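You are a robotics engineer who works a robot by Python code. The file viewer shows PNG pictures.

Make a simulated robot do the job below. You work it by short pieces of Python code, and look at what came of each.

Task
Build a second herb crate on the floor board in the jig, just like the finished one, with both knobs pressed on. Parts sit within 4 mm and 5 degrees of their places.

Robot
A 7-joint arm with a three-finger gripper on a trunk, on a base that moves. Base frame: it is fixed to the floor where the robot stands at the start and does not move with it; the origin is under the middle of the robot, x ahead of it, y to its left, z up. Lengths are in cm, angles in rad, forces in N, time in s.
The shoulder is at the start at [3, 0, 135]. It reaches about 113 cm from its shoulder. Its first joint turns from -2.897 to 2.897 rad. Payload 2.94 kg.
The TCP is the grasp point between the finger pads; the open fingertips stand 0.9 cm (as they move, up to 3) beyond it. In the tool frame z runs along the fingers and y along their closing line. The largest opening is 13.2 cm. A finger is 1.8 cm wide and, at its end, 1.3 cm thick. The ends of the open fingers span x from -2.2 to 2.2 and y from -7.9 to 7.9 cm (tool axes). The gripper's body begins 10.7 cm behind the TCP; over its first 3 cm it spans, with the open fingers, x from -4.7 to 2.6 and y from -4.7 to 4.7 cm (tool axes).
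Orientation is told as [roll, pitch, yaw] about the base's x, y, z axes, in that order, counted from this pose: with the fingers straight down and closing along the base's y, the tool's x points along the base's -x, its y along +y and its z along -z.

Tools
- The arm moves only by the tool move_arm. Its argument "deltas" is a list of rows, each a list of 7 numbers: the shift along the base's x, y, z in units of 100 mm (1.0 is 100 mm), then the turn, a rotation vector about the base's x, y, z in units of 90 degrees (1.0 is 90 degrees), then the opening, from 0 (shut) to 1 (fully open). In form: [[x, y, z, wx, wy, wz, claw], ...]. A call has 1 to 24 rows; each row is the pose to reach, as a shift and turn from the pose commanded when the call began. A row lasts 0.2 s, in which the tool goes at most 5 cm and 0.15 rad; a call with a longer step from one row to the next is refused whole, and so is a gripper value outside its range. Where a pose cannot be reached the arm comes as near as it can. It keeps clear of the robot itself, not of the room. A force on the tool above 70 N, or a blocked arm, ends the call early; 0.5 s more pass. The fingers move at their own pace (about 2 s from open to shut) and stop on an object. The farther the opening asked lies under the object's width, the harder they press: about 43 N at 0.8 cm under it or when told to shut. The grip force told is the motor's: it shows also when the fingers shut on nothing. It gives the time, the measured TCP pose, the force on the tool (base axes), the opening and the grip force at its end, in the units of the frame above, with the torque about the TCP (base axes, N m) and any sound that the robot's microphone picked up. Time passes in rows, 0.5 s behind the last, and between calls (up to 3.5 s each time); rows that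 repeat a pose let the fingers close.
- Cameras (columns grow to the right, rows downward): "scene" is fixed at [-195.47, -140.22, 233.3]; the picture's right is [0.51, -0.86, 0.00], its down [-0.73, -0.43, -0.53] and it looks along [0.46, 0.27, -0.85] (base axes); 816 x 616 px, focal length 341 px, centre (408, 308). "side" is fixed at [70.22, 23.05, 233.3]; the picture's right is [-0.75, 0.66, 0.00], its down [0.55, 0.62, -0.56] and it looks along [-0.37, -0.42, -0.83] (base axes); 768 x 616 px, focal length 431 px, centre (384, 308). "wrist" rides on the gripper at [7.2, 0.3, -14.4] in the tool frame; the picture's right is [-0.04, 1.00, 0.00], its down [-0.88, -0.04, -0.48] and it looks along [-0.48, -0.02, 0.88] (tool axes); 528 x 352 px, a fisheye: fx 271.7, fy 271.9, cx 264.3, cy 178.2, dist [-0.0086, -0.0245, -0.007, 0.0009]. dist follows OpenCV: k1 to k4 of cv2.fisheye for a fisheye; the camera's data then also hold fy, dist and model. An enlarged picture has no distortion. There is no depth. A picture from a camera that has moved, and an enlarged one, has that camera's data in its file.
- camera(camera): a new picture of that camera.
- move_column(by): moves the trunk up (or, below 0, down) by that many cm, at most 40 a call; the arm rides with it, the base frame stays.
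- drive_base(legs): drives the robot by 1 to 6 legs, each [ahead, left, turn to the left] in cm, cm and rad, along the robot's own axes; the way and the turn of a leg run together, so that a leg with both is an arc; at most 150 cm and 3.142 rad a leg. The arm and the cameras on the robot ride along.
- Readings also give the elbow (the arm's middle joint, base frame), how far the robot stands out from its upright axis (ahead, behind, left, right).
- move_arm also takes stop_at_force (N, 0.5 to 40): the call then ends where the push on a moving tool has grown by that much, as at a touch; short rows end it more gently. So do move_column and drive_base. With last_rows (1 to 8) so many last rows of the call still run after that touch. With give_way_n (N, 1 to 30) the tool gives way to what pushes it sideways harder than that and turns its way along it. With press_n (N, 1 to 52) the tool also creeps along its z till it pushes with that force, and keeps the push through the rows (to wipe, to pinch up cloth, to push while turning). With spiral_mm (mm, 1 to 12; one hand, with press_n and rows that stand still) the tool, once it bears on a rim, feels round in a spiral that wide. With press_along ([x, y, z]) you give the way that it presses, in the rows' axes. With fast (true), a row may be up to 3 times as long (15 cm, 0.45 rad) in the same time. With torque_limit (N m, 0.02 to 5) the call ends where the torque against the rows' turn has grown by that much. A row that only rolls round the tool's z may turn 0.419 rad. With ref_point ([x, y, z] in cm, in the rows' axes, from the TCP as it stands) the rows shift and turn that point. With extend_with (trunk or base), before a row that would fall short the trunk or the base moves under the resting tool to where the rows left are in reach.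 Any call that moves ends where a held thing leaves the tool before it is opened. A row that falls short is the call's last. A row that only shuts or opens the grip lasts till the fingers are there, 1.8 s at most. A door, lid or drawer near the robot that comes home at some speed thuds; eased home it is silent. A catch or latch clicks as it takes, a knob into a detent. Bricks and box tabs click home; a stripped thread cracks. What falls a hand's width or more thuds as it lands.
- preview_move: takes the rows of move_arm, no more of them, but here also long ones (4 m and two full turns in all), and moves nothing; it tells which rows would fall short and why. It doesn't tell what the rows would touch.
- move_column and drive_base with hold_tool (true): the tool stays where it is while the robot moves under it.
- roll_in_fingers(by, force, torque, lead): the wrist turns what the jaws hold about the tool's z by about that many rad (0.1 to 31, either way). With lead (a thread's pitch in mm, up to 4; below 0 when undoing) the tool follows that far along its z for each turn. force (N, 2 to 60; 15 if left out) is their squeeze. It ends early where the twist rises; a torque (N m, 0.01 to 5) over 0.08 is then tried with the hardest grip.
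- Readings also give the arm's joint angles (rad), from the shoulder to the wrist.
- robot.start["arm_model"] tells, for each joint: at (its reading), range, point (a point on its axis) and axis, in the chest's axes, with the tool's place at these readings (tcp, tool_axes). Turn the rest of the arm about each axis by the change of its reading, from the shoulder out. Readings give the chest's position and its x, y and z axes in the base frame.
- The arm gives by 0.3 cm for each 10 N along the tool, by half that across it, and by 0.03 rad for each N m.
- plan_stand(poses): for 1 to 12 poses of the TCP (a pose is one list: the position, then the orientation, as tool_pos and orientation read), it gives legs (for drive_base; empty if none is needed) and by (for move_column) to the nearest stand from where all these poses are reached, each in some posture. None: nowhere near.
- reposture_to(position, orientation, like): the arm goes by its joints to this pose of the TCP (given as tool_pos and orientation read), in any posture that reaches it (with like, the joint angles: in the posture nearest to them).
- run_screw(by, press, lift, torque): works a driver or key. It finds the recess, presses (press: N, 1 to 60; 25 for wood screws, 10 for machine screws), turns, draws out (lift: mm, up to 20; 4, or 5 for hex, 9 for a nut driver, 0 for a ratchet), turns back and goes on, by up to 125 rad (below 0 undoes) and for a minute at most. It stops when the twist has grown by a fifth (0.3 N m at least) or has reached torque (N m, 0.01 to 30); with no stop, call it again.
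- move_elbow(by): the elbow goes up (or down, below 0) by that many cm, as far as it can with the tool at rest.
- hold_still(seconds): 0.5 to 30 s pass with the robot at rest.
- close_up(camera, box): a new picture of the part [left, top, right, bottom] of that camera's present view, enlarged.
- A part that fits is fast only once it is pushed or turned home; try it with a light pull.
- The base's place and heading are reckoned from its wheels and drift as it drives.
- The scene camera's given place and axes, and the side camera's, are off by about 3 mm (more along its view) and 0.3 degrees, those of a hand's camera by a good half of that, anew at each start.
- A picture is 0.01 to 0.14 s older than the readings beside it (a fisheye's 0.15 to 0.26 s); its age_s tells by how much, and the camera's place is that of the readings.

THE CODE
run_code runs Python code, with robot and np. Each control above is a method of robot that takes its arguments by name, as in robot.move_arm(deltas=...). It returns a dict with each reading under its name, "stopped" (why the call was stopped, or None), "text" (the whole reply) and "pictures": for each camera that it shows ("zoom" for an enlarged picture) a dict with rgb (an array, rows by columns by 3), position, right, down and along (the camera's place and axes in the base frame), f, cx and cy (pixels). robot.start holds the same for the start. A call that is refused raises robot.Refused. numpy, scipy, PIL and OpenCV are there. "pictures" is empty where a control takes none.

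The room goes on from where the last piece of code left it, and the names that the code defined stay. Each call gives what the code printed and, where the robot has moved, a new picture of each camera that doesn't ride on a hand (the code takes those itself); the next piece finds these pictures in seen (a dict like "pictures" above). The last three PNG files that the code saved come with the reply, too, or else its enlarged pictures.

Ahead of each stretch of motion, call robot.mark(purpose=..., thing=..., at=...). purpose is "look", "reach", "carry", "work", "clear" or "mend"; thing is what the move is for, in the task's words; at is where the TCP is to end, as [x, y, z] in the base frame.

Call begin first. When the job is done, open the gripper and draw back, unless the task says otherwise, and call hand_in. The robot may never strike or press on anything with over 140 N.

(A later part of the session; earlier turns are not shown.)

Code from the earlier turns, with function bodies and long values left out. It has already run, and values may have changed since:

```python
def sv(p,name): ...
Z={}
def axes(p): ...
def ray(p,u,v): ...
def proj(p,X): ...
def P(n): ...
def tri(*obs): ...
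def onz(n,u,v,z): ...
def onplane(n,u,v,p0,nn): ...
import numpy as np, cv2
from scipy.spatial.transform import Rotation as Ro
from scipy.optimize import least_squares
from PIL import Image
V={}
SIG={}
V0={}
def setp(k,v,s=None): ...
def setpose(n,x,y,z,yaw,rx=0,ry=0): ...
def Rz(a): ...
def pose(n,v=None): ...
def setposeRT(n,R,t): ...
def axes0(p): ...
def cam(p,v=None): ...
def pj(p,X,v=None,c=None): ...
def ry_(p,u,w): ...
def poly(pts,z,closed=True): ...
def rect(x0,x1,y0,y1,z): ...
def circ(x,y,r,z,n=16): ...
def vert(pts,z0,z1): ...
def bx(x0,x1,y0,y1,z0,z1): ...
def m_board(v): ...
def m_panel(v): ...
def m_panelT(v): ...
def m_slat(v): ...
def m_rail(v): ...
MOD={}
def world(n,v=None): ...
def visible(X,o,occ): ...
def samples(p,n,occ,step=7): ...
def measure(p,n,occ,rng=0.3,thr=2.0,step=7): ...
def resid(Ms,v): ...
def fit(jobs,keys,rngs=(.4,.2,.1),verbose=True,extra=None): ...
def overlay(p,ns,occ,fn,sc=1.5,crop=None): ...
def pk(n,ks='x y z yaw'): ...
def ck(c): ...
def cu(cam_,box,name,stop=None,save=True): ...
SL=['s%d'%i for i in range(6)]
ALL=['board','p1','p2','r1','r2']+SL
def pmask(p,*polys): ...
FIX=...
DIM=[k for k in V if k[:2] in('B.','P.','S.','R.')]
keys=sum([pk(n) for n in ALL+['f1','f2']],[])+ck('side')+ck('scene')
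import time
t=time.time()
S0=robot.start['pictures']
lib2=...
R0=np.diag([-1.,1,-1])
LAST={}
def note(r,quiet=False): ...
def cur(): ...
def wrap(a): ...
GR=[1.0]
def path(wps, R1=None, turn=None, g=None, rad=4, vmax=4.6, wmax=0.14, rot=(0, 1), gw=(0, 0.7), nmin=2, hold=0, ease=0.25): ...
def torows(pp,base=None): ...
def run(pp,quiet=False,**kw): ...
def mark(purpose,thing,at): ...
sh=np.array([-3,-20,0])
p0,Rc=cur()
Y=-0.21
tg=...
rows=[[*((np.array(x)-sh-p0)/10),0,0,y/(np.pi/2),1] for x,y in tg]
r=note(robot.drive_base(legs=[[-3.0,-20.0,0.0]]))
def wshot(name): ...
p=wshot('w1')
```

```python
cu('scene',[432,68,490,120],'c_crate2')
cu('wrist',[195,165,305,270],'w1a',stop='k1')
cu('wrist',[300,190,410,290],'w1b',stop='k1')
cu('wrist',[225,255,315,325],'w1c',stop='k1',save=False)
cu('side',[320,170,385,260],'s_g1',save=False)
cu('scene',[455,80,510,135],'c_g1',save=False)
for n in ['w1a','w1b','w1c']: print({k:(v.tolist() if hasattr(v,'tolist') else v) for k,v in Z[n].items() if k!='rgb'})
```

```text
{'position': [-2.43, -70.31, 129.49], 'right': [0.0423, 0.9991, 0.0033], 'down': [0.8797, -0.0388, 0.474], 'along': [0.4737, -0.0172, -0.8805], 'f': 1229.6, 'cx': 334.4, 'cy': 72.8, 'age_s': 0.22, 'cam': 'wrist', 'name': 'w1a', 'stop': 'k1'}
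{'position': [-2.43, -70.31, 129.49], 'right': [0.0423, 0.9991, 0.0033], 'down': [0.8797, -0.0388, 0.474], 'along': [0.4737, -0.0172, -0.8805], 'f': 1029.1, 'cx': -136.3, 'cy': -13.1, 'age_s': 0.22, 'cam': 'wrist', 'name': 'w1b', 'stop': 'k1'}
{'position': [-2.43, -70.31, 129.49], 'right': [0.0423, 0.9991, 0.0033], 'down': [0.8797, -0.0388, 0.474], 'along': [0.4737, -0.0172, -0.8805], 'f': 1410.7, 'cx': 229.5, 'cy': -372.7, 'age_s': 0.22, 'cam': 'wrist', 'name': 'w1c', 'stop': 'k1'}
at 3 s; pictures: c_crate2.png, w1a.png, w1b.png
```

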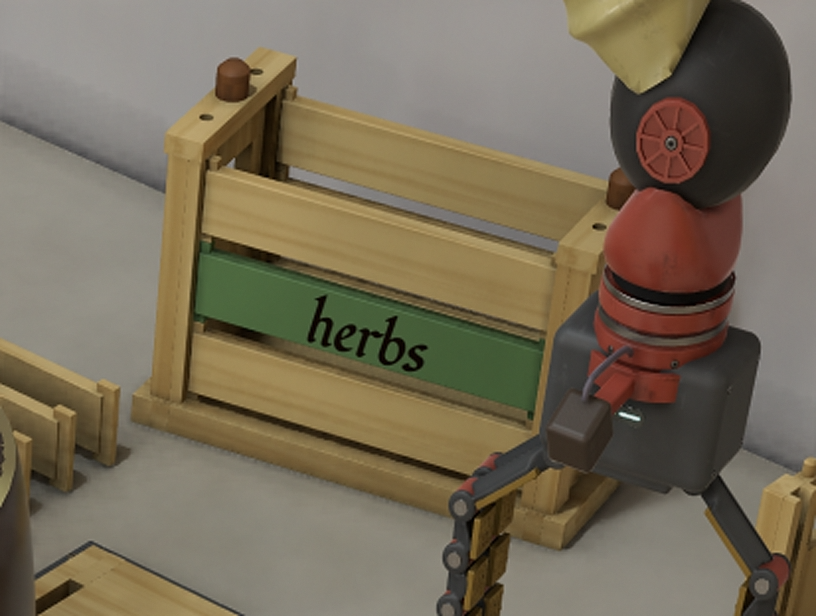

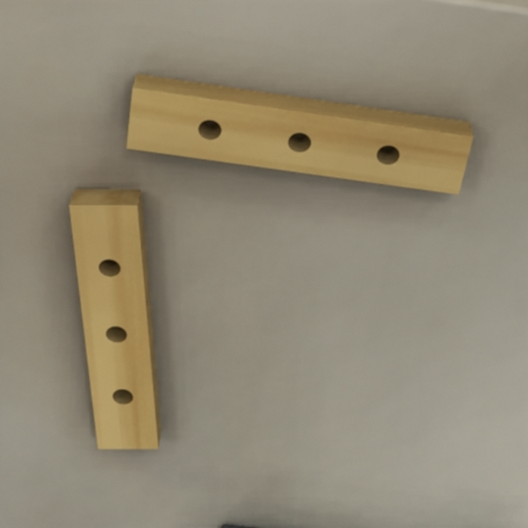

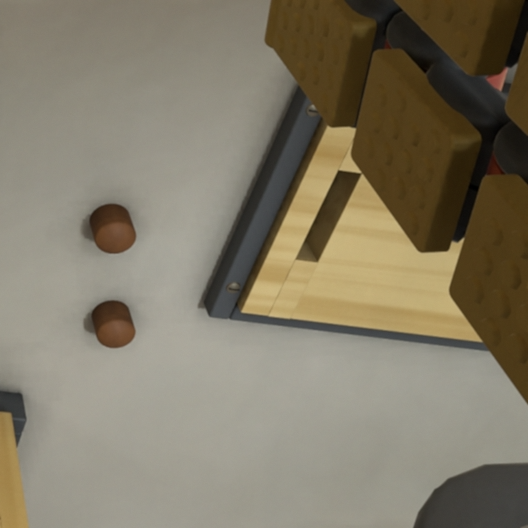

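```python
def newstop(s,st=.05,sr=.0008):
    for i in range(3): setp(s+'.t%d'%i,0,st); setp(s+'.r%d'%i,0,sr)
newstop('k1')
pmask(Z['w1b'],[(260,0),(260,50),(330,135),(352,135),(350,165),(415,258),(448,258),(445,300),(528,420),(528,0)])
JOBS=FIX+[(Z['w1a'],['r1','r2'],ALL),(Z['w1b'],['board'],ALL)]
keys=sum([pk(n) for n in ALL+['f1','f2']],[])+ck('side')+ck('scene')+ck('wrist')+ck('k1')
newstop('k1',1,.01)
fit(JOBS[-2:],ck('k1'),rngs=(1.0,.5,.25,.12))
overlay(Z['w1a'],ALL,ALL,'o1.png')
for k in ck('k1'): SIG[k]=.05 if '.t' in k else .0008
def level(v): return [(v['s%d.z'%i]-v['s0.z'])/.01 for i in range(1,6)]+[(v['r1.z']-v['r2.z'])/.01,(v['p1.z']-v['p2.z'])/.01,(v['f1.z']-v['f2.z'])/.01]
Ms=fit(JOBS,keys+DIM,rngs=(.15,.15),extra=level)
```

```text
k1.t0=-0.3198(0.0951)  k1.t1=-0.2719(0.1477)  k1.t2=1.1386(0.0743)  k1.r0=-0.0004(0.0030)  k1.r1=0.0097(0.0017)  k1.r2=0.0084(0.0014)
w1a/r1 n119 1.25 | w1a/r2 n134 0.47 | w1b/board n69 0.22
board.x=36.4939(0.2153)  board.y=-33.5624(0.1984)  board.z=88.2377(0.2452)  board.yaw=-0.2098(0.0017)  p1.x=53.6659(0.2296)  p1.y=-65.8994(0.1996)  p1.z=103.5146(0.2357)  p1.yaw=-0.2079(0.0022)  p2.x=51.3833(0.2289)  p2.y=-76.6601(0.1995)  p2.z=103.5142(0.2358)  p2.yaw=-0.2074(0.0023)  r1.x=22.2856(0.2018)  r1.y=-72.3016(0.1805)  r1.z=87.6602(0.2469)  r1.yaw=1.3602(0.0026)  r2.x=31.7295(0.2125)  r2.y=-80.8726(0.1887)  r2.z=87.6620(0.2472)  r2.yaw=-0.0470(0.0021)  s0.x=39.7994(0.2359)  s0.y=3.5746(0.2330)  s0.z=91.0310(0.2449)  s0.yaw=-0.2097(0.0018)  s1.x=44.2086(0.2392)  s1.y=2.6448(0.2342)  s1.z=91.0324(0.2447)  s1.yaw=-0.2097(0.0018)  s2.x=48.6126(0.2427)  s2.y=1.7087(0.2358)  s2.z=91.0316(0.2448)  s2.yaw=-0.2097(0.0018)  s3.x=53.0191(0.2466)  s3.y=0.7763(0.2375)  s3.z=91.0304(0.2450)  s3.yaw=-0.2098(0.0018)  s4.x=57.4211(0.2508)  s4.y=-0.1601(0.2392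)  s4.z=91.0299(0.2453)  s4.yaw=-0.2100(0.0017)  s5.x=61.8247(0.2552)  s5.y=-1.0866(0.2413)  s5.z=91.0282(0.2455)  s5.yaw=-0.2108(0.0017)  f1.x=72.4038(0.2530)  f1.y=-42.6219(0.2194)  f1.z=104.5568(0.2372)  f1.yaw=0.0068(0.0025)  f2.x=72.2382(0.2602)  f2.y=-14.6112(0.2349)  f2.z=104.5584(0.2372)  f2.yaw=0.0068(0.0023)  side.t0=0.2052(0.2580)  side.t1=-0.2410(0.2554)  side.t2=-0.0517(0.3485)  side.r0=-0.0001(0.0010)  side.r1=0.0028(0.0011)  side.r2=0.0019(0.0015)  scene.t0=-0.1414(0.3315)  scene.t1=0.2944(0.2958)  scene.t2=0.1384(0.4340)  scene.r0=0.0034(0.0007)  scene.r1=-0.0006(0.0009)  scene.r2=-0.0013(0.0013)  wrist.t0=-0.0131(0.1572)  wrist.t1=0.1047(0.1585)  wrist.t2=0.2247(0.2300)  wrist.r0=0.0009(0.0021)  wrist.r1=0.0043(0.0019)  wrist.r2=0.0027(0.0018)  k1.t0=-0.0010(0.0495)  k1.t1=0.0081(0.0496)  k1.t2=0.0068(0.0497)  k1.r0=0.0001(0.0008)  k1.r1=0.0003(0.0008)  k1.r2=0.0002(0.0008)  B.w=7.2132(0.0149)  B.l=16.2255(0.0321)  B.mw=3.0182(0.0230)  B.mt=0.6266(0.0075)  B.my=14.0164(0.0283)  P.w=6.6789(0.0150)  P.wi=4.2971(0.0114)  P.d=1.1867(0.0101)  P.t=0.5970(0.0097)  P.h=14.9911(0.0510)  P.g0=5.0927(0.0233)  P.g1=5.8893(0.0248)  P.gd=0.3573(0.0345)  P.sw=2.6871(0.0237)  P.s0=2.4980(0.0304)  P.s1=4.7199(0.0278)  P.tw=2.9000(0.2000)  P.th=1.4000(0.2000)  S.l=13.4447(0.0294)  S.lb=12.5557(0.0297)  S.t=0.5938(0.0029)  S.tt=0.3209(0.0088)  S.h=3.7722(0.0410)  S.lug=0.6026(0.0247)  S.lo=0.4933(0.0554)  R.l=6.8059(0.0158)  R.w=1.3977(0.0045)  R.h=1.2007(0.0171)  R.hx=3.5999(0.0109)  R.hr=0.4275(0.0055)
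s_ends/p1 n193 0.36 | s_ends/p2 n177 0.32 | s_ends/r1 n111 0.16 | s_ends/r2 n135 0.11 | s_jig/board n253 0.04 | s_slats/s0 n170 0.16 | s_slats/s1 n169 0.13 | s_slats/s2 n170 0.17 | s_slats/s3 n174 0.17 | s_slats/s4 n165 0.15 | s_slats/s5 n179 0.28 | s_fin/f1 n137 0.09 | s_fin/f2 n148 0.14 | c_all/board n112 0.11 | c_all/p1 n217 0.16 | c_all/p2 n216 0.17 | c_all/r1 n102 0.12 | c_all/r2 n93 0.15 | c_slats/s0 n109 0.40 | c_slats/s1 n118 0.18 | c_slats/s2 n143 0.19 | c_slats/s3 n170 0.24 | c_slats/s4 n189 0.27 | c_slats/s5 n190 0.21 | c_crate/f1 n104 0.38 | c_crate/f2 n77 0.21 | w1a/r1 n127 1.35 | w1a/r2 n135 0.24 | w1b/board n70 0.10
at 3 s; pictures: o1.png
```

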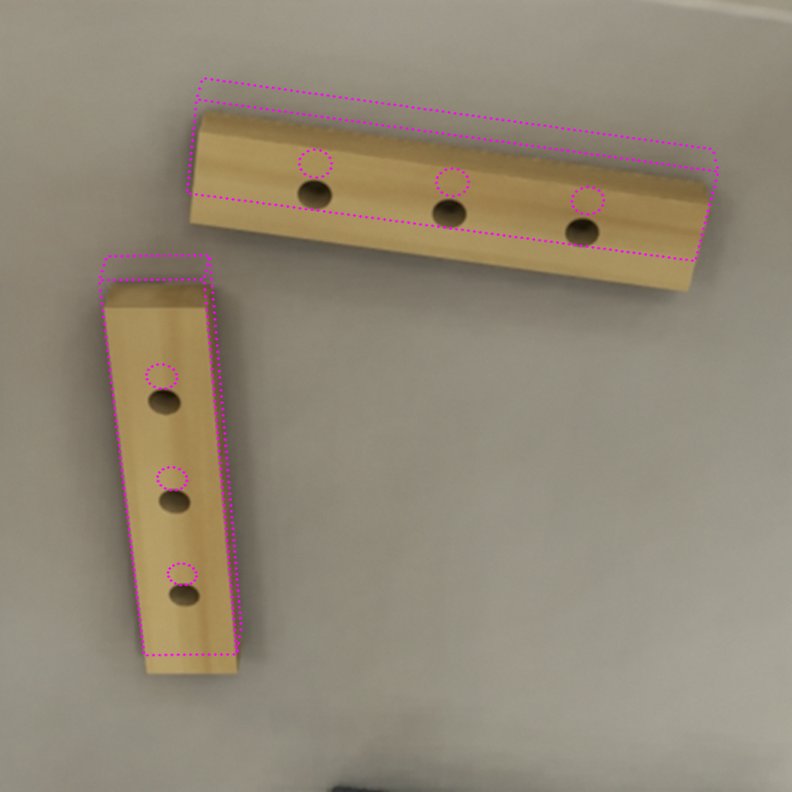

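```python
def ptres(v,pts,w=1.0):
    out=[]
    for pn,n,x,uv in pts:
        R,t=pose(n,v); out+=list((pj(Z[pn],R@np.array(x,float)+t,v)[0]-uv)*w)
    return out
def ptfit(pts,keys):
    def f(x):
        v=dict(V); v.update(zip(keys,x)); return ptres(v,pts)+[(v[k]-V0[k])/SIG[k] for k in keys]
    S=least_squares(f,[V[k] for k in keys]); V.update(zip(keys,map(float,S.x))); print('ptfit',dict(zip(keys,S.x.round(4))),np.round(ptres(V,pts),1))
pts=[('w1a','r1',(-3.6,0,0),(210,130)),('w1a','r1',(0,0,0),(300,142.5)),('w1a','r1',(3.6,0,0),(388,155)),
('w1a','r2',(-3.6,0,0),(109.5,268)),('w1a','r2',(0,0,0),(116,334.5)),('w1a','r2',(3.6,0,0),(123,397)),('w1b','board',(7.21,-16.22,0),(241,313)),('w1b','board',(3.02,-13.4,0),(317,261))]
newstop('k1',1,.01); ptfit(pts,ck('k1'))
for k in ck('k1'): SIG[k]=.05 if '.t' in k else .0008
Ms=fit(JOBS,keys+DIM,rngs=(.15,.15,.12),extra=level)
overlay(Z['w1a'],ALL,ALL,'o1.png');overlay(Z['w1c'],ALL,ALL,'o2.png');overlay(Z['w_jig'],ALL,ALL,'o3.png');
```

```text
ptfit {'k1.t0': np.float64(0.3287), 'k1.t1': np.float64(-0.7817), 'k1.t2': np.float64(-0.7905), 'k1.r0': np.float64(0.0013), 'k1.r1': np.float64(-0.0044), 'k1.r2': np.float64(-0.0006)} [ 0.1 -0.3 -0.3 -0.2  0.2 -0.2 -0.1  0.3  0.3  0.2 -0.2  0.1 -0.5 -0.8  0.3  0.7]
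board.x=37.3029(0.2108)  board.y=-33.7380(0.1955)  board.z=88.0389(0.2422)  board.yaw=-0.2091(0.0017)  p1.x=54.5068(0.2253)  p1.y=-66.1301(0.1970)  p1.z=103.3391(0.2321)  p1.yaw=-0.2081(0.0023)  p2.x=52.2268(0.2245)  p2.y=-76.9069(0.1968)  p2.z=103.3380(0.2322)  p2.yaw=-0.2077(0.0023)  r1.x=23.1041(0.1966)  r1.y=-72.5523(0.1764)  r1.z=87.4349(0.2438)  r1.yaw=1.3606(0.0019)  r2.x=32.5534(0.2078)  r2.y=-81.1179(0.1857)  r2.z=87.4367(0.2442)  r2.yaw=-0.0476(0.0019)  s0.x=40.5776(0.2318)  s0.y=3.4562(0.2308)  s0.z=90.8450(0.2419)  s0.yaw=-0.2090(0.0018)  s1.x=44.9954(0.2351)  s1.y=2.5262(0.2320)  s1.z=90.8462(0.2417)  s1.yaw=-0.2090(0.0018)  s2.x=49.4076(0.2388)  s2.y=1.5901(0.2337)  s2.z=90.8457(0.2418)  s2.yaw=-0.2090(0.0018)  s3.x=53.8228(0.2428)  s3.y=0.6575(0.2355)  s3.z=90.8448(0.2420)  s3.yaw=-0.2091(0.0018)  s4.x=58.2332(0.2470)  s4.y=-0.2814(0.2372)  s4.z=90.8443(0.2423)  s4.yaw=-0.2093(0.0017)  s5.x=62.6449(0.2516)  s5.y=-1.2108(0.2392)  s5.z=90.8428(0.2425)  s5.yaw=-0.2101(0.0017)  f1.x=73.2527(0.2493)  f1.y=-42.8149(0.2172)  f1.z=104.3964(0.2336)  f1.yaw=0.0067(0.0026)  f2.x=73.0697(0.2567)  f2.y=-14.7585(0.2327)  f2.z=104.3977(0.2337)  f2.yaw=0.0071(0.0023)  side.t0=-0.3506(0.2548)  side.t1=-0.0445(0.2544)  side.t2=-0.3104(0.3444)  side.r0=-0.0014(0.0010)  side.r1=0.0019(0.0011)  side.r2=0.0018(0.0015)  scene.t0=0.3211(0.3265)  scene.t1=0.1342(0.2926)  scene.t2=0.1514(0.4336)  scene.r0=0.0033(0.0007)  scene.r1=-0.0004(0.0009)  scene.r2=-0.0014(0.0013)  wrist.t0=0.0923(0.1561)  wrist.t1=-0.0977(0.1575)  wrist.t2=-0.0476(0.2297)  wrist.r0=0.0013(0.0014)  wrist.r1=-0.0000(0.0016)  wrist.r2=0.0013(0.0015)  k1.t0=0.0071(0.0495)  k1.t1=-0.0075(0.0495)  k1.t2=-0.0014(0.0497)  k1.r0=0.0001(0.0008)  k1.r1=-0.0000(0.0008)  k1.r2=0.0001(0.0008)  B.w=7.2233(0.0149)  B.l=16.2449(0.0321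)  B.mw=3.0271(0.0192)  B.mt=0.6284(0.0073)  B.my=14.0329(0.0283)  P.w=6.6893(0.0152)  P.wi=4.3043(0.0115)  P.d=1.1894(0.0105)  P.t=0.5970(0.0104)  P.h=15.0220(0.0521)  P.g0=5.1024(0.0237)  P.g1=5.8968(0.0257)  P.gd=0.3561(0.0389)  P.sw=2.6920(0.0242)  P.s0=2.5061(0.0321)  P.s1=4.7324(0.0291)  P.tw=2.9000(0.2000)  P.th=1.4000(0.2000)  S.l=13.4658(0.0296)  S.lb=12.5769(0.0300)  S.t=0.5935(0.0030)  S.tt=0.3226(0.0092)  S.h=3.9046(0.0577)  S.lug=0.6017(0.0260)  S.lo=0.3736(0.0687)  R.l=6.8141(0.0147)  R.w=1.4075(0.0040)  R.h=1.1825(0.0137)  R.hx=3.6075(0.0094)  R.hr=0.4358(0.0039)
s_ends/p1 n192 0.34 | s_ends/p2 n177 0.32 | s_ends/r1 n112 0.15 | s_ends/r2 n135 0.12 | s_jig/board n254 0.04 | s_slats/s0 n170 0.12 | s_slats/s1 n169 0.08 | s_slats/s2 n171 0.12 | s_slats/s3 n174 0.15 | s_slats/s4 n165 0.15 | s_slats/s5 n179 0.27 | s_fin/f1 n139 0.07 | s_fin/f2 n148 0.09 | c_all/board n112 0.09 | c_all/p1 n217 0.14 | c_all/p2 n216 0.16 | c_all/r1 n102 0.12 | c_all/r2 n93 0.13 | c_slats/s0 n107 0.41 | c_slats/s1 n118 0.19 | c_slats/s2 n143 0.21 | c_slats/s3 n170 0.25 | c_slats/s4 n189 0.29 | c_slats/s5 n190 0.20 | c_crate/f1 n103 0.34 | c_crate/f2 n76 0.15 | w1a/r1 n212 0.12 | w1a/r2 n183 0.11 | w1b/board n93 0.05
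at 3 s; pictures: o1.png, o2.png, o3.png
```

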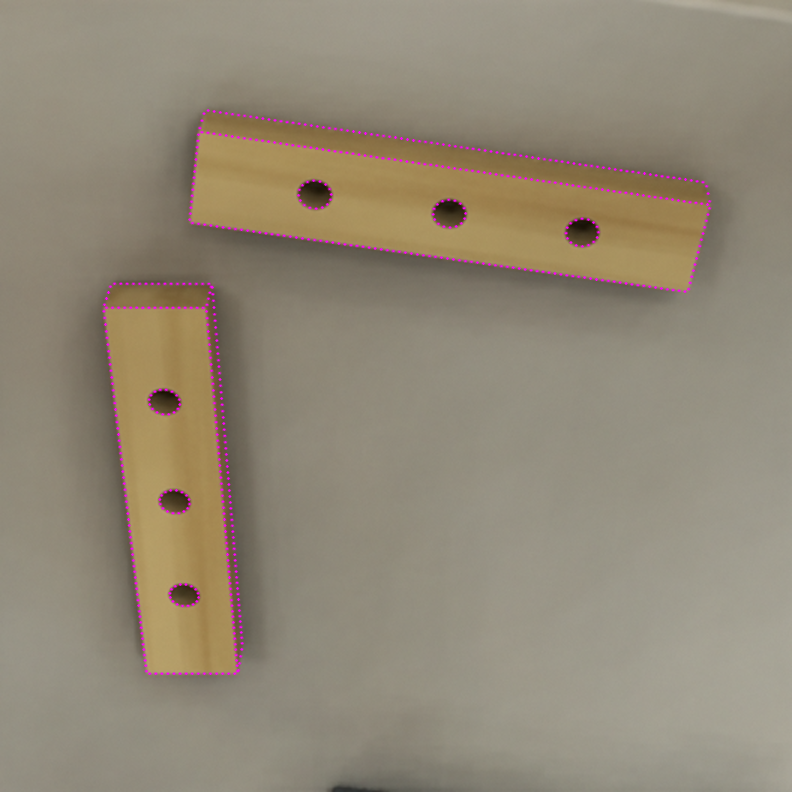

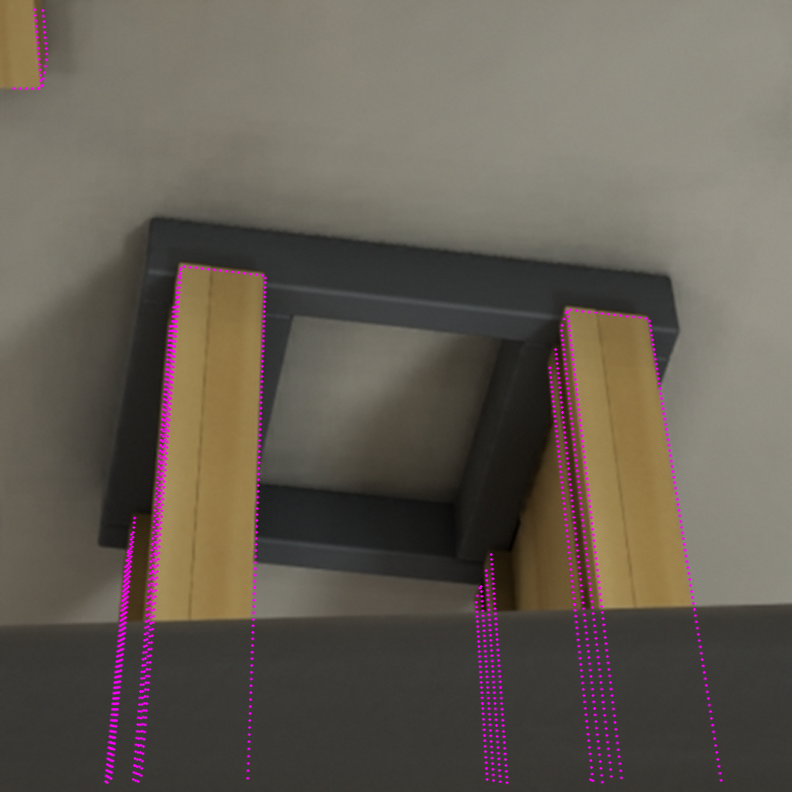

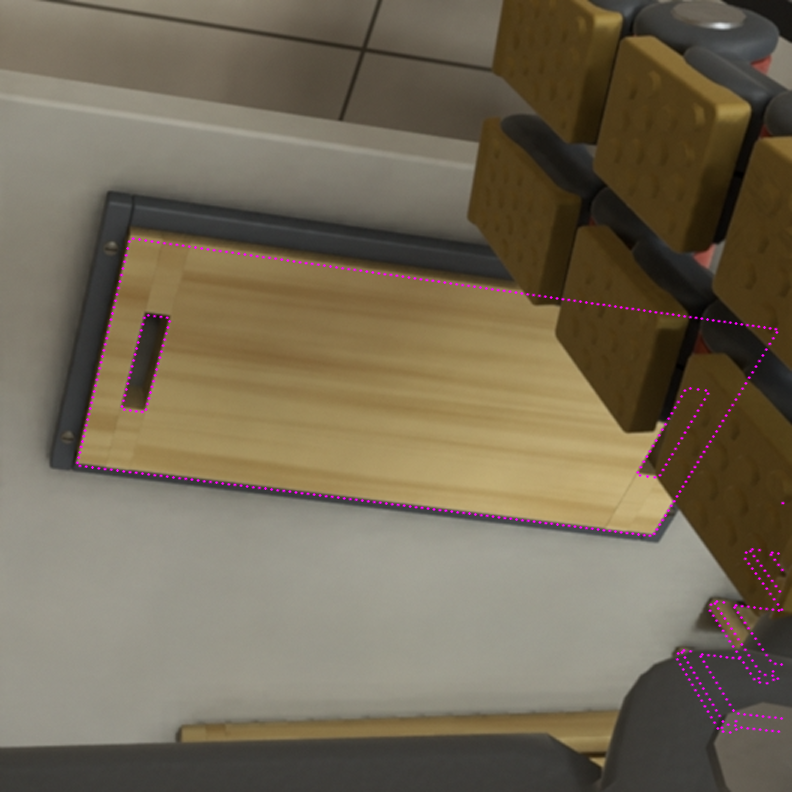

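```python
R,t=pose('p1')
mark('reach','first end panel',t+[0,0,-1])
pp=path([t+[-6,1.2,7.5],t+[0,0,6.5]],Rz(V['p1.yaw']),g=0.36,rot=(0,.8),gw=(0,.6)); print(len(pp))
r=run(pp); print(t+[0,0,6.5]); print(r['text'])
p=wshot('w2'); print({k:(v.tolist() if hasattr(v,'tolist') else v) for k,v in p.items() if k!='rgb'})
cu('wrist',[170,70,360,260],'w2a',stop='k2'); newstop('k2')
def boxat(c,X,hw,hh=None):
    p=dict(S0[c]); p['cam']=c; u=pj(p,np.array(X,float))[0]; hh=hh or hw*.8
    return [u[0]-hw,u[1]-hh,u[0]+hw,u[1]+hh]
cu('scene',boxat('scene',cur()[0],25),'c2');
```

```text
14
t 5.9 pos [54.38, -65.59, 109.68] ori [-0.002, 0.003, -0.206] F [-0.2, 0.4, 0.8] T [0.0, -0.01, -0.03] grip 4.76 0.0 stop: None
    ["joints allow a turn about the tool's z of: [3.491, -2.443]"]
[ 54.507 -66.13  109.839]
time_s: 5.9
tool_pos: [54.38, -65.59, 109.68]
orientation: [-0.002, 0.003, -0.206]
wrist_force: [-0.2, 0.4, 0.8]
wrist_torque: [0.0, -0.01, -0.03]
grip_width: 4.76
finger_force: 0.0
joint angles: [0.702, 0.723, 0.291, 1.244, -0.003, 0.876, -0.492]
elbow: [27.18, -43.1, 160.12]
joints allow a turn about the tool's z of: [3.491, -2.443]
trunk travel left (down, up): [-41.4, 12.6]
robot x, y, heading: [-3.28, -19.42, 0.001]
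stands out: [64.1, 28.3, 27.0, 52.3]
chest position: [-2.5, -20.19, 134.98]
chest axes: [[1.0, 0.0009, -0.0048], [-0.0009, 1.0, 0.0027], [0.0048, -0.0027, 1.0]]
{'position': [47.59, -63.84, 124.21], 'right': [0.2477, 0.9688, -0.0027], 'down': [0.8533, -0.2168, 0.4743], 'along': [0.4589, -0.1197, -0.8803], 'f': 271.7, 'cx': 264.3, 'cy': 178.2, 'fy': 271.9, 'dist': [-0.0086, -0.0245, -0.007, 0.0009], 'model': 'fisheye', 'age_s': 0.245, 'cam': 'wrist', 'name': 'w2'}
at 6 s; pictures: scene, side, w2.png, w2a.png, c2.png
```

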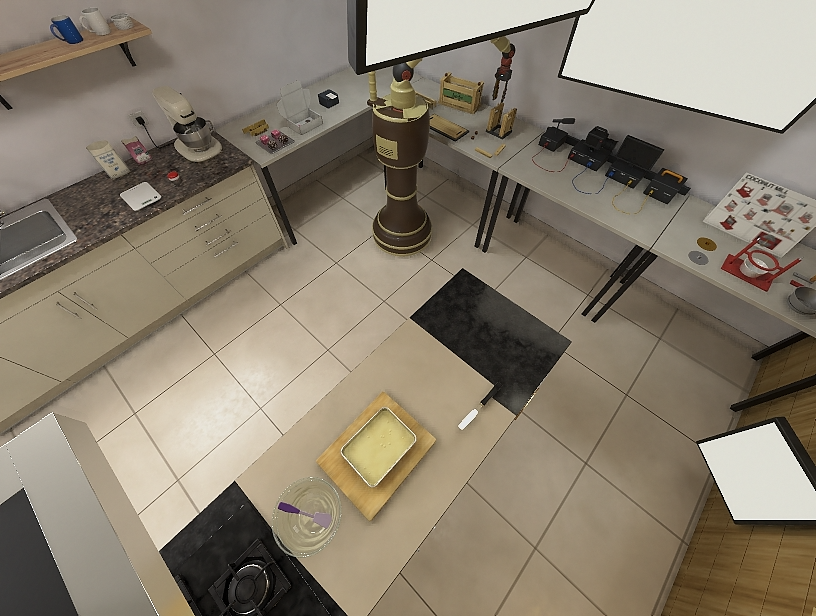

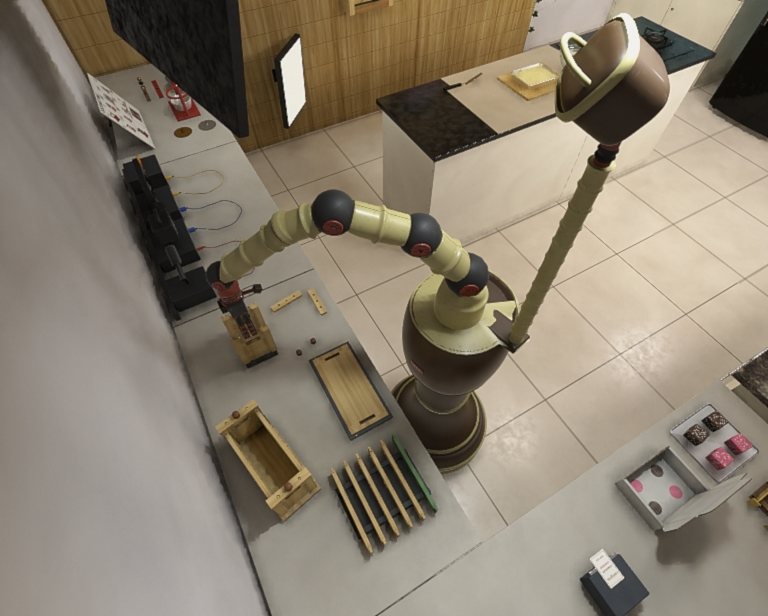

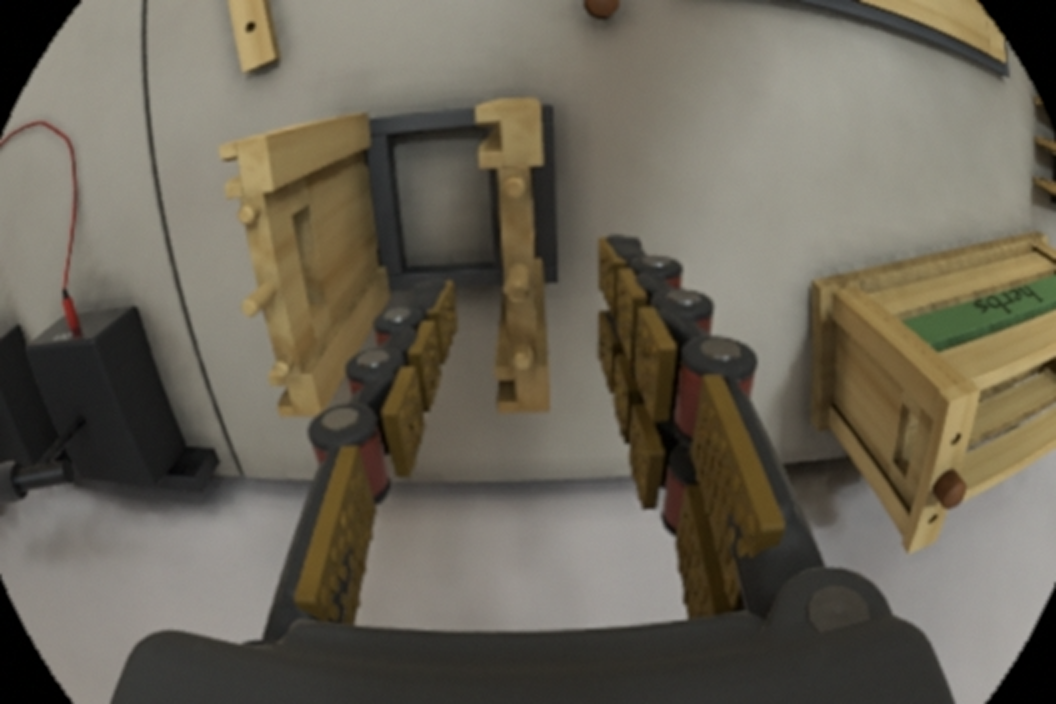

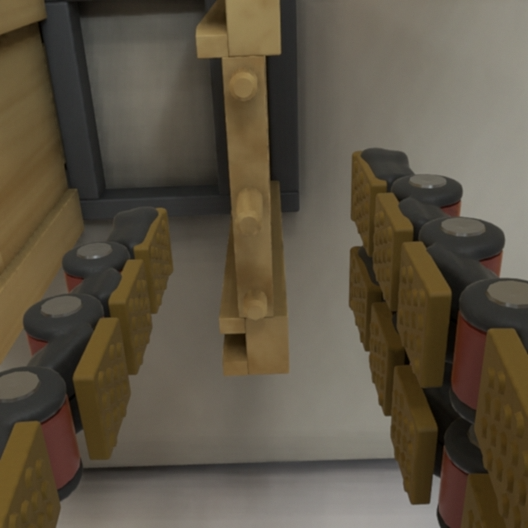

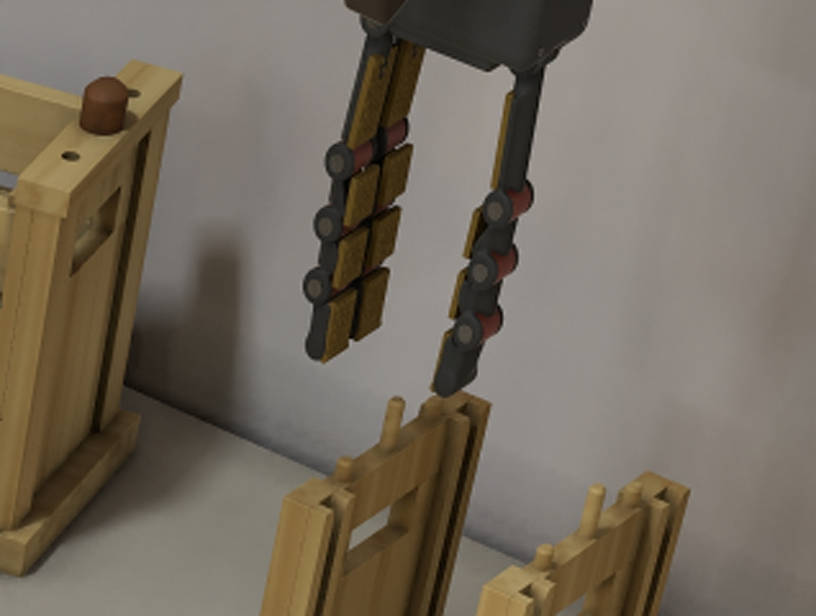

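```python
lib3=r'''
def toolpose():
    t,R=cur(); return R@R0,t,LAST['grip_width']
def gboxes(g):
    h=g/2; k=-4.0 if g<8 else -5
    return [bx(-2.45,2.45,h-.2,h+2.2,-7,3.1),bx(-2.45,2.45,min(h,2)-.3,max(h+2.2,4.5),-11,k),
            bx(-1.2,1.2,-h+.2,-h-2.2,-7,3.1),bx(-1.2,1.2,-min(h,2)+.3,-max(h+2.2,4.5),-11,k),bx(-5,2.9,-5,5,-20,-10.3),bx(-5.5,5.5,-5.5,5.5,-33,-20)]
_samples=samples if '_samples' not in globals() else _samples
def samples(p,n,occ,step=7):
    I,T,uv,tg,X=_samples(p,n,occ,step)
    if 'tool' in p and len(I):
        R,t,g=p['tool']; x=(X-t)@R; d=(cam(p)[1]-t)@R-x; d=np.where(abs(d)<1e-9,1e-9,d); ok=np.ones(len(X),bool)
        for lo,hi in gboxes(g)+([bx(2,10,-2,2.5,-19,-13)] if p['cam']!='wrist' else []):
            a=(np.array(lo)-x)/d; b=(np.array(hi)-x)/d; t0=np.minimum(a,b).max(1); t1=np.maximum(a,b).min(1)
            ok&=~((t1>t0)&(t1>0)&(t0<1))
        return I[ok],T[ok],uv[ok],tg[ok],X[ok]
    return I,T,uv,tg,X
def cu(cam_,box,name,stop=None,save=True):
    W,H={'wrist':(528,352),'side':(768,616),'scene':(816,616)}[cam_]
    box=np.clip(np.round(box),0,[W,H,W,H]).astype(int).tolist()
    p=dict(robot.close_up(camera=cam_,box=box)['pictures']['zoom']); p['cam']=cam_; p['name']=name; p['tool']=toolpose()
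    if stop:
        p['stop']=stop
        if stop+'.t0' not in V: newstop(stop)
    Z[name]=p
    if save: sv(p,name+'.png')
    return p
def tri2(*obs):
    A=np.zeros((3,3));b=np.zeros(3); rs=[ry_(Z[n],u,v) for n,u,v in obs]
    for o,d in rs: M=np.eye(3)-np.outer(d,d);A+=M;b+=M@o
    X=np.linalg.solve(A,b); return X,np.array([np.linalg.norm(np.cross(X-o,d)) for o,d in rs])
def onz2(n,u,v,z):
    o,d=ry_(Z[n],u,v); return o+d*(z-o[2])/d[2]
def intool(X):
    R,t,g=toolpose(); return (np.array(X)-t)@R
def tile(ims,fn):
    h=max(i.shape[0] for i in ims); Image.fromarray(np.hstack([np.pad(i,((0,h-i.shape[0]),(0,0),(0,0))) for i in ims]).astype(np.uint8)).save(fn)
'''
open('lib3.py','w').write(lib3); exec(lib3)
cu('wrist',[190,35,330,215],'w2b',stop='k2',save=False)
cu('wrist',[95,45,215,215],'w2c',stop='k2',save=False)
cu('wrist',[440,185,510,285],'w2d',stop='k2',save=False)
cu('wrist',[100,0,160,45],'w2e',stop='k2',save=False)
cu('wrist',[400,0,500,45],'w2f',stop='k2',save=False)
for o in [[('w2a',165,209),('c2',432,388)],[('w2a',352,153),('c2',326,362)]]:
    X,e=tri2(*o); print(intool(X),e)
tile([overlay(Z[n],ALL+['f1'],ALL,None,1.3) for n in ['w2b','w2c']],'o1.png')
tile([overlay(Z[n],ALL+['f1'],ALL,None,1) for n in ['w2d','w2e','w2f']],'o2.png')
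```

```text
[ 0.846 -2.531  2.538] [0.096 0.096]
[2.15  2.402 2.554] [0.085 0.085]
at 6 s; pictures: o1.png, o2.png
```

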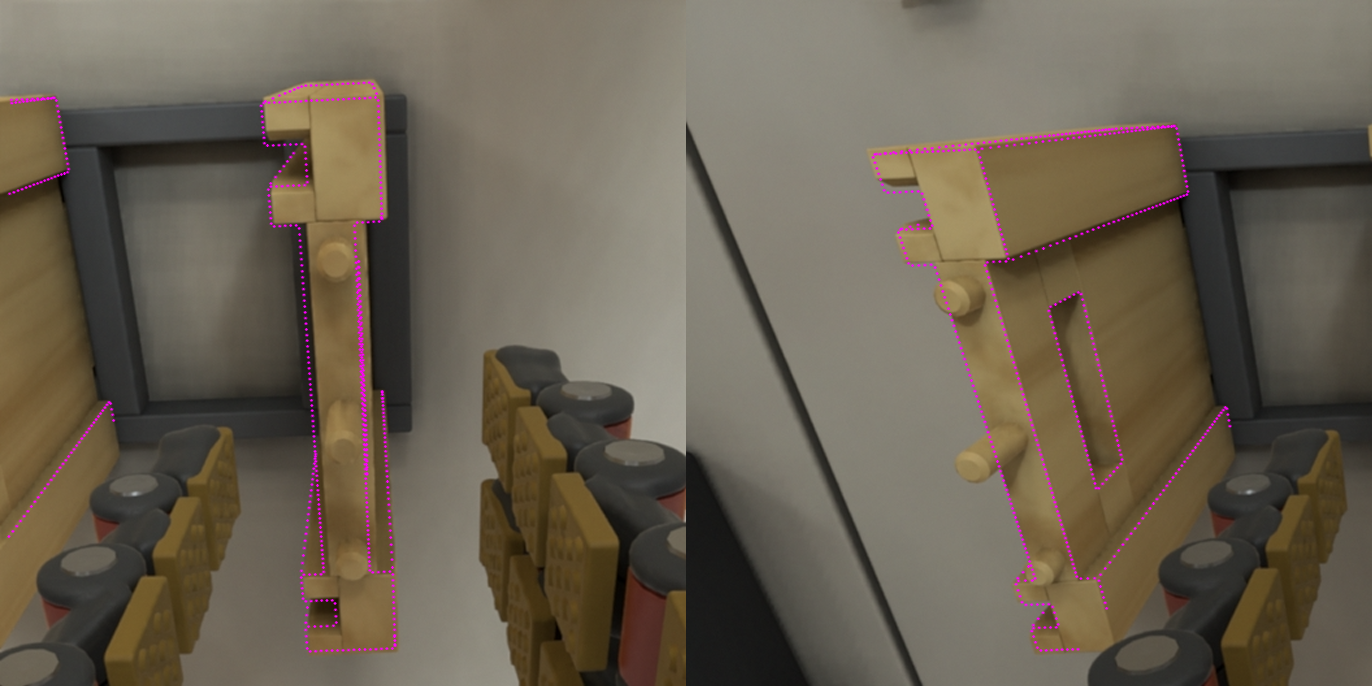

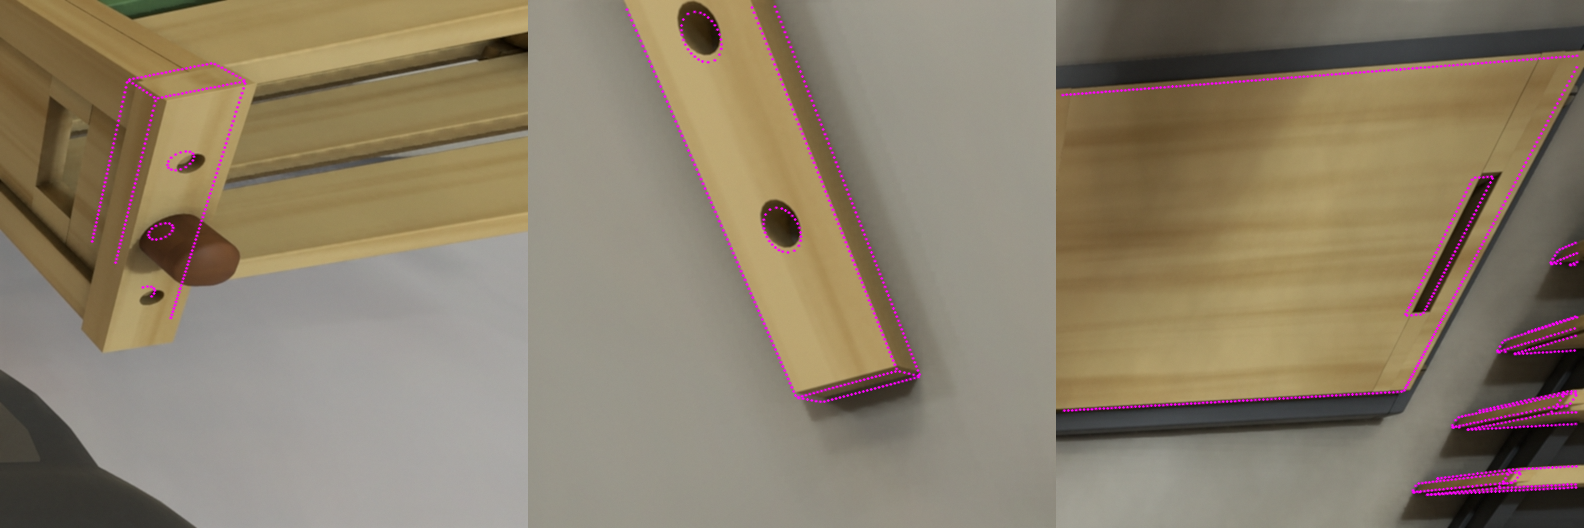

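```python
lib4=r'''
def m_panel(v):   # origin top middle of the plate, grooves to -y
    w,wi,d,do,t,h,g0,g1,gd,sw,s0,s1,tw,th,gc,ch=[v['P.'+k] for k in 'w wi d do t h g0 g1 gd sw s0 s1 tw th gc ch'.split()]
    E=[];B=[bx(-wi,wi,-t,t,-s0,0),bx(-wi,wi,-t,t,-h,-s1),bx(-tw,tw,-t,t,-h-th,-h),bx(-.45,.45,-.45,.45,0,2.4)]
    for s in (-1,1):
        pts=[(s*wi,t),(s*wi,do),(s*w,do),(s*w,-d),(s*(g1+gc),-d),(s*(g1+gc),-gd),(s*(g0-gc),-gd),(s*(g0-gc),-d),(s*wi,-d),(s*wi,-t)]
        E+=poly(pts,0,False)+poly(pts[1:5],-h,False)+vert([pts[i] for i in (1,2,3,8)],0,-h)+vert([(s*g0,-d),(s*g1,-d)],-ch,-h)
        E+=[((-wi,s*t,0),(wi,s*t,0)),((-sw,s*t,-s0),(sw,s*t,-s0)),((-sw,s*t,-s1),(sw,s*t,-s1))]+vert([(sw,s*t),(-sw,s*t)],-s0,-s1)
        B+=[bx(s*wi,s*w,-gd,do,-h,0),bx(s*wi,s*(g0-gc),-d,0,-h,0),bx(s*(g1+gc),s*w,-d,0,-h,0),bx(s*wi,s*g0,-d,0,-h,-ch),bx(s*g1,s*w,-d,0,-h,-ch),bx(s*sw,s*wi,-t,t,-h,0),bx(s*3.15,s*4.05,-.45,.45,0,1)]
    return E,B
def commit(keys):
    for k in keys:
        if k.split('.')[0] in MOD: V0[k]=V[k]
'''
open('lib4.py','w').write(lib4); exec(lib4)
MOD['p1']=MOD['p2']=m_panel
for k,v in dict(d=1.4,do=1.0,gd=.45,gc=.18,ch=.4,t=.6).items(): setp('P.'+k,v,.1)
for n in ['p1','p2']:
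    R,t=pose(n); setposeRT(n,R,t+R@[0,.2,0])
for n in ['w2d','w2f']: Z[n].pop('tool')
pmask(Z['w2d'],[(130,205),(200,205),(245,250),(245,295),(190,295),(130,270)])
pmask(Z['w1c'],[(0,410),(528,395),(528,528),(0,528)])
J2=[(Z['w2b'],['p1'],ALL),(Z['w2c'],['p2'],ALL),(Z['w2d'],['f1'],[]),(Z['w2e'],['r2'],[]),(Z['w2f'],['board'],[])]
newstop('k2',.5,.005)
ptfit([('w2d','f1',(-3.6,0,0),(191,163)),('w2d','f1',(3.6,0,0),(152,296.5)),('w2e','r2',(3.6,0,0),(253,223)),('w2e','r2',(0,0,0),(171,28)),('w2f','board',(-3.02,14.66,0),(446,172)),('w2b','p1',(-4.3,1,0),(387/1.3,219/1.3)),('w2b','p1',(6.7,1,0),(398/1.3,650/1.3))],ck('k2'))
fit(J2,ck('k2')+pk('p1','x y z rx ry yaw')+pk('p2','x y z rx ry yaw'),rngs=(.15,.1))
for k in ck('k2'): SIG[k]=.05 if '.t' in k else .0008
JOBS=FIX+[(Z['w1a'],['r1','r2'],ALL),(Z['w1b'],['board'],ALL),(Z['w1c'],['p1','p2'],ALL)]+J2
DIM=[k for k in V if k[:2] in('B.','P.','S.','R.')]
keys=sum([pk(n) for n in ALL+['f1','f2']],[])+ck('side')+ck('scene')+ck('wrist')+ck('k1')+ck('k2')+['p1.rx','p2.rx']
Ms=fit(JOBS,keys+DIM,rngs=(.15,.1,.08),extra=level); commit(keys)
tile([overlay(Z[n],ALL+['f1'],ALL,None,1.3) for n in ['w2b','w2c']],'o1.png')
for o in [[('w2a',165,209),('c2',432,388)],[('w2a',352,153),('c2',326,362)]]:
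    X,e=tri2(*o); print(intool(X),e)
```

```text
ptfit {'k2.t0': np.float64(-0.085), 'k2.t1': np.float64(0.0107), 'k2.t2': np.float64(0.2467), 'k2.r0': np.float64(0.001), 'k2.r1': np.float64(-0.0003), 'k2.r2': np.float64(-0.0007)} [-0.6  0.3 -0.3  0.6 -0.5 -0.1  0.3  0.3 -0.1 -0.5  0.2 -0.8  1.   0.1]
k2.t0=-0.1237(0.0188)  k2.t1=-0.0293(0.0130)  k2.t2=0.2519(0.0042)  k2.r0=0.0008(0.0003)  k2.r1=0.0003(0.0003)  k2.r2=-0.0006(0.0002)  p1.x=54.5031(0.0120)  p1.y=-66.0305(0.0114)  p1.z=103.4298(0.0241)  p1.rx=0.0043(0.0016)  p1.ry=0.0006(0.0011)  p1.yaw=-0.2147(0.0013)  p2.x=52.2119(0.0111)  p2.y=-76.8063(0.0183)  p2.z=103.4436(0.0263)  p2.rx=0.0034(0.0016)  p2.ry=-0.0001(0.0010)  p2.yaw=-0.2124(0.0017)
w2b/p1 n266 0.51 | w2c/p2 n283 0.38 | w2d/f1 n172 0.20 | w2e/r2 n255 0.19 | w2f/board n222 0.13
board.x=37.3044(0.1759)  board.y=-33.7203(0.1676)  board.z=88.1233(0.2200)  board.yaw=-0.2071(0.0012)  p1.x=54.5456(0.1693)  p1.y=-65.9609(0.1566)  p1.z=103.4581(0.2161)  p1.yaw=-0.2070(0.0012)  p2.x=52.2719(0.1665)  p2.y=-76.7377(0.1535)  p2.z=103.4558(0.2161)  p2.yaw=-0.2080(0.0013)  r1.x=23.1957(0.1607)  r1.y=-72.5111(0.1498)  r1.z=87.5382(0.2204)  r1.yaw=1.3630(0.0016)  r2.x=32.6571(0.1608)  r2.y=-81.0448(0.1490)  r2.z=87.5402(0.2205)  r2.yaw=-0.0458(0.0013)  s0.x=40.5069(0.1971)  s0.y=3.4341(0.1943)  s0.z=90.9056(0.2205)  s0.yaw=-0.2075(0.0014)  s1.x=44.9184(0.1975)  s1.y=2.5083(0.1943)  s1.z=90.9058(0.2204)  s1.yaw=-0.2073(0.0014)  s2.x=49.3249(0.1981)  s2.y=1.5799(0.1945)  s2.z=90.9057(0.2205)  s2.yaw=-0.2073(0.0014)  s3.x=53.7343(0.1990)  s3.y=0.6543(0.1949)  s3.z=90.9053(0.2206)  s3.yaw=-0.2073(0.0013)  s4.x=58.1396(0.2000)  s4.y=-0.2752(0.1955)  s4.z=90.9057(0.2207)  s4.yaw=-0.2075(0.0014)  s5.x=62.5450(0.2012)  s5.y=-1.2028(0.1960)  s5.z=90.9051(0.2208)  s5.yaw=-0.2082(0.0014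)  f1.x=73.2076(0.1848)  f1.y=-42.7125(0.1723)  f1.z=104.4698(0.2159)  f1.yaw=0.0090(0.0014)  f2.x=72.9720(0.1971)  f2.y=-14.6935(0.1877)  f2.z=104.4698(0.2162)  f2.yaw=0.0089(0.0021)  side.t0=-0.1326(0.2187)  side.t1=-0.0083(0.2056)  side.t2=-0.1207(0.2625)  side.r0=-0.0011(0.0006)  side.r1=0.0002(0.0008)  side.r2=0.0008(0.0010)  scene.t0=0.3344(0.2791)  scene.t1=-0.1875(0.2334)  scene.t2=0.0028(0.3354)  scene.r0=0.0023(0.0006)  scene.r1=0.0001(0.0008)  scene.r2=-0.0026(0.0010)  wrist.t0=0.0703(0.1485)  wrist.t1=-0.0626(0.1499)  wrist.t2=0.0846(0.2176)  wrist.r0=0.0009(0.0007)  wrist.r1=0.0010(0.0008)  wrist.r2=-0.0010(0.0011)  k1.t0=0.0260(0.0446)  k1.t1=0.0310(0.0441)  k1.t2=-0.0850(0.0410)  k1.r0=-0.0007(0.0007)  k1.r1=-0.0002(0.0006)  k1.r2=0.0000(0.0006)  k2.t0=-0.0206(0.0454)  k2.t1=-0.0358(0.0444)  k2.t2=0.0876(0.0413)  k2.r0=0.0007(0.0007)  k2.r1=0.0003(0.0006)  k2.r2=-0.0001(0.0006)  p1.rx=-0.0001(0.0009)  p2.rx=-0.0011(0.0009)  B.w=7.2088(0.0095)  B.l=16.2237(0.0212)  B.mw=3.0253(0.0155)  B.mt=0.6244(0.0062)  B.my=14.0161(0.0189)  P.w=6.6818(0.0099)  P.wi=4.3036(0.0075)  P.d=1.3105(0.0060)  P.t=0.6140(0.0031)  P.h=15.0917(0.0288)  P.g0=5.1126(0.0141)  P.g1=5.9031(0.0156)  P.gd=0.4013(0.0091)  P.sw=2.6859(0.0150)  P.s0=2.4299(0.0170)  P.s1=4.7112(0.0214)  P.tw=2.9000(0.2000)  P.th=1.4000(0.2000)  S.l=13.4396(0.0218)  S.lb=12.5546(0.0241)  S.t=0.5923(0.0029)  S.tt=0.3234(0.0095)  S.h=3.9410(0.0580)  S.lug=0.6055(0.0271)  S.lo=0.3283(0.0696)  R.l=6.8032(0.0093)  R.w=1.4015(0.0024)  R.h=1.1904(0.0070)  R.hx=3.6032(0.0068)  R.hr=0.4421(0.0032)  P.do=1.0873(0.0055)  P.gc=0.1831(0.0134)  P.ch=0.4000(0.1000)
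s_ends/p1 n191 0.24 | s_ends/p2 n172 0.21 | s_ends/r1 n112 0.23 | s_ends/r2 n135 0.13 | s_jig/board n254 0.05 | s_slats/s0 n170 0.11 | s_slats/s1 n168 0.07 | s_slats/s2 n171 0.10 | s_slats/s3 n175 0.14 | s_slats/s4 n165 0.14 | s_slats/s5 n178 0.26 | s_fin/f1 n138 0.08 | s_fin/f2 n148 0.14 | c_all/board n112 0.12 | c_all/p1 n209 0.12 | c_all/p2 n209 0.09 | c_all/r1 n102 0.13 | c_all/r2 n93 0.17 | c_slats/s0 n108 0.33 | c_slats/s1 n118 0.19 | c_slats/s2 n143 0.20 | c_slats/s3 n170 0.24 | c_slats/s4 n189 0.29 | c_slats/s5 n188 0.20 | c_crate/f1 n102 0.19 | c_crate/f2 n77 0.15 | w1a/r1 n212 0.15 | w1a/r2 n183 0.08 | w1b/board n93 0.08 | w1c/p1 n160 0.16 | w1c/p2 n211 0.39 | w2b/p1 n265 0.32 | w2c/p2 n286 0.34 | w2d/f1 n173 0.11 | w2e/r2 n255 0.10 | w2f/board n221 0.06
[ 0.883 -2.491  2.377] [0.082 0.082]
[2.197 2.377 2.385] [0.022 0.022]
at 6 s; pictures: o1.png
```

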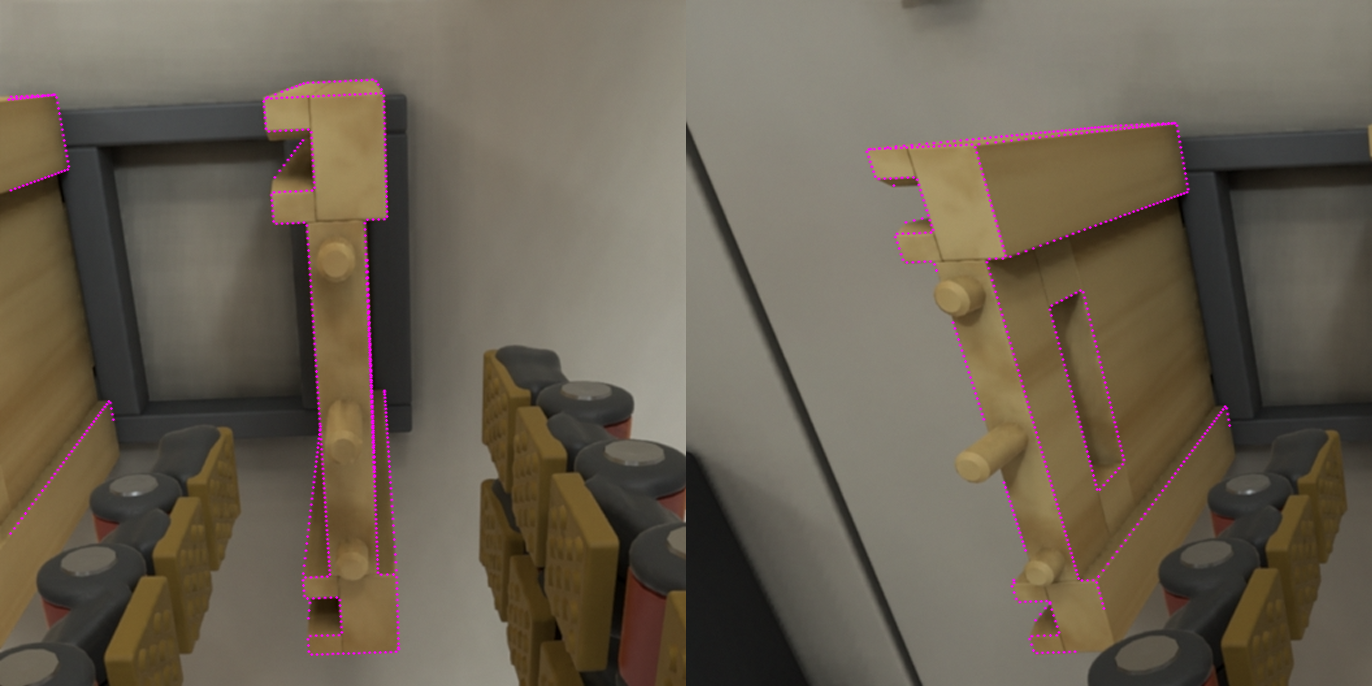

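```python
Rt,tt,g=toolpose()
for uv in [(165,209),(143,261),(118,319),(110,455)]:
    o,d=ry_(Z['w2a'],*uv); o=(o-tt)@Rt; d=d@Rt; print(o+d*(0.88-o[0])/d[0])
R,t=pose('p1'); tgt=t+[0,0,-5.0]
mark('reach','first end panel',tgt)
pp=path([t+[0,0,3.5],tgt],Rz(V['p1.yaw']),g=0.26,rot=(0,.4),gw=(0.3,1),vmax=3); print(len(pp))
r=run(pp); print(tgt,r['joint angles'],r['chest position'])
cu('wrist',[170,0,360,200],'w3',stop='k3');
cu('scene',boxat('scene',cur()[0],25),'c3');
print(Z['w3']['position'])
```

```text
[ 0.88  -2.453  2.542]
[ 0.88  -2.533 -0.696]
[ 0.88  -2.606 -3.271]
[ 0.88  -2.003 -7.089]
5
t 8.2 pos [54.49, -66.14, 98.7] ori [-0.004, 0.001, -0.206] F [-0.5, 0.2, 0.0] T [-0.01, 0.0, 0.02] grip 3.45 0.1 stop: None
    ["joints allow a turn about the tool's z of: [3.491, -2.443]"]
[ 54.546 -65.961  98.458] [0.705, 0.876, 0.339, 1.173, -0.005, 0.747, -0.494] [-2.46, -20.22, 134.98]
[ 47.63 -64.4  113.18]
at 8 s; pictures: scene, side, w3.png, c3.png
```

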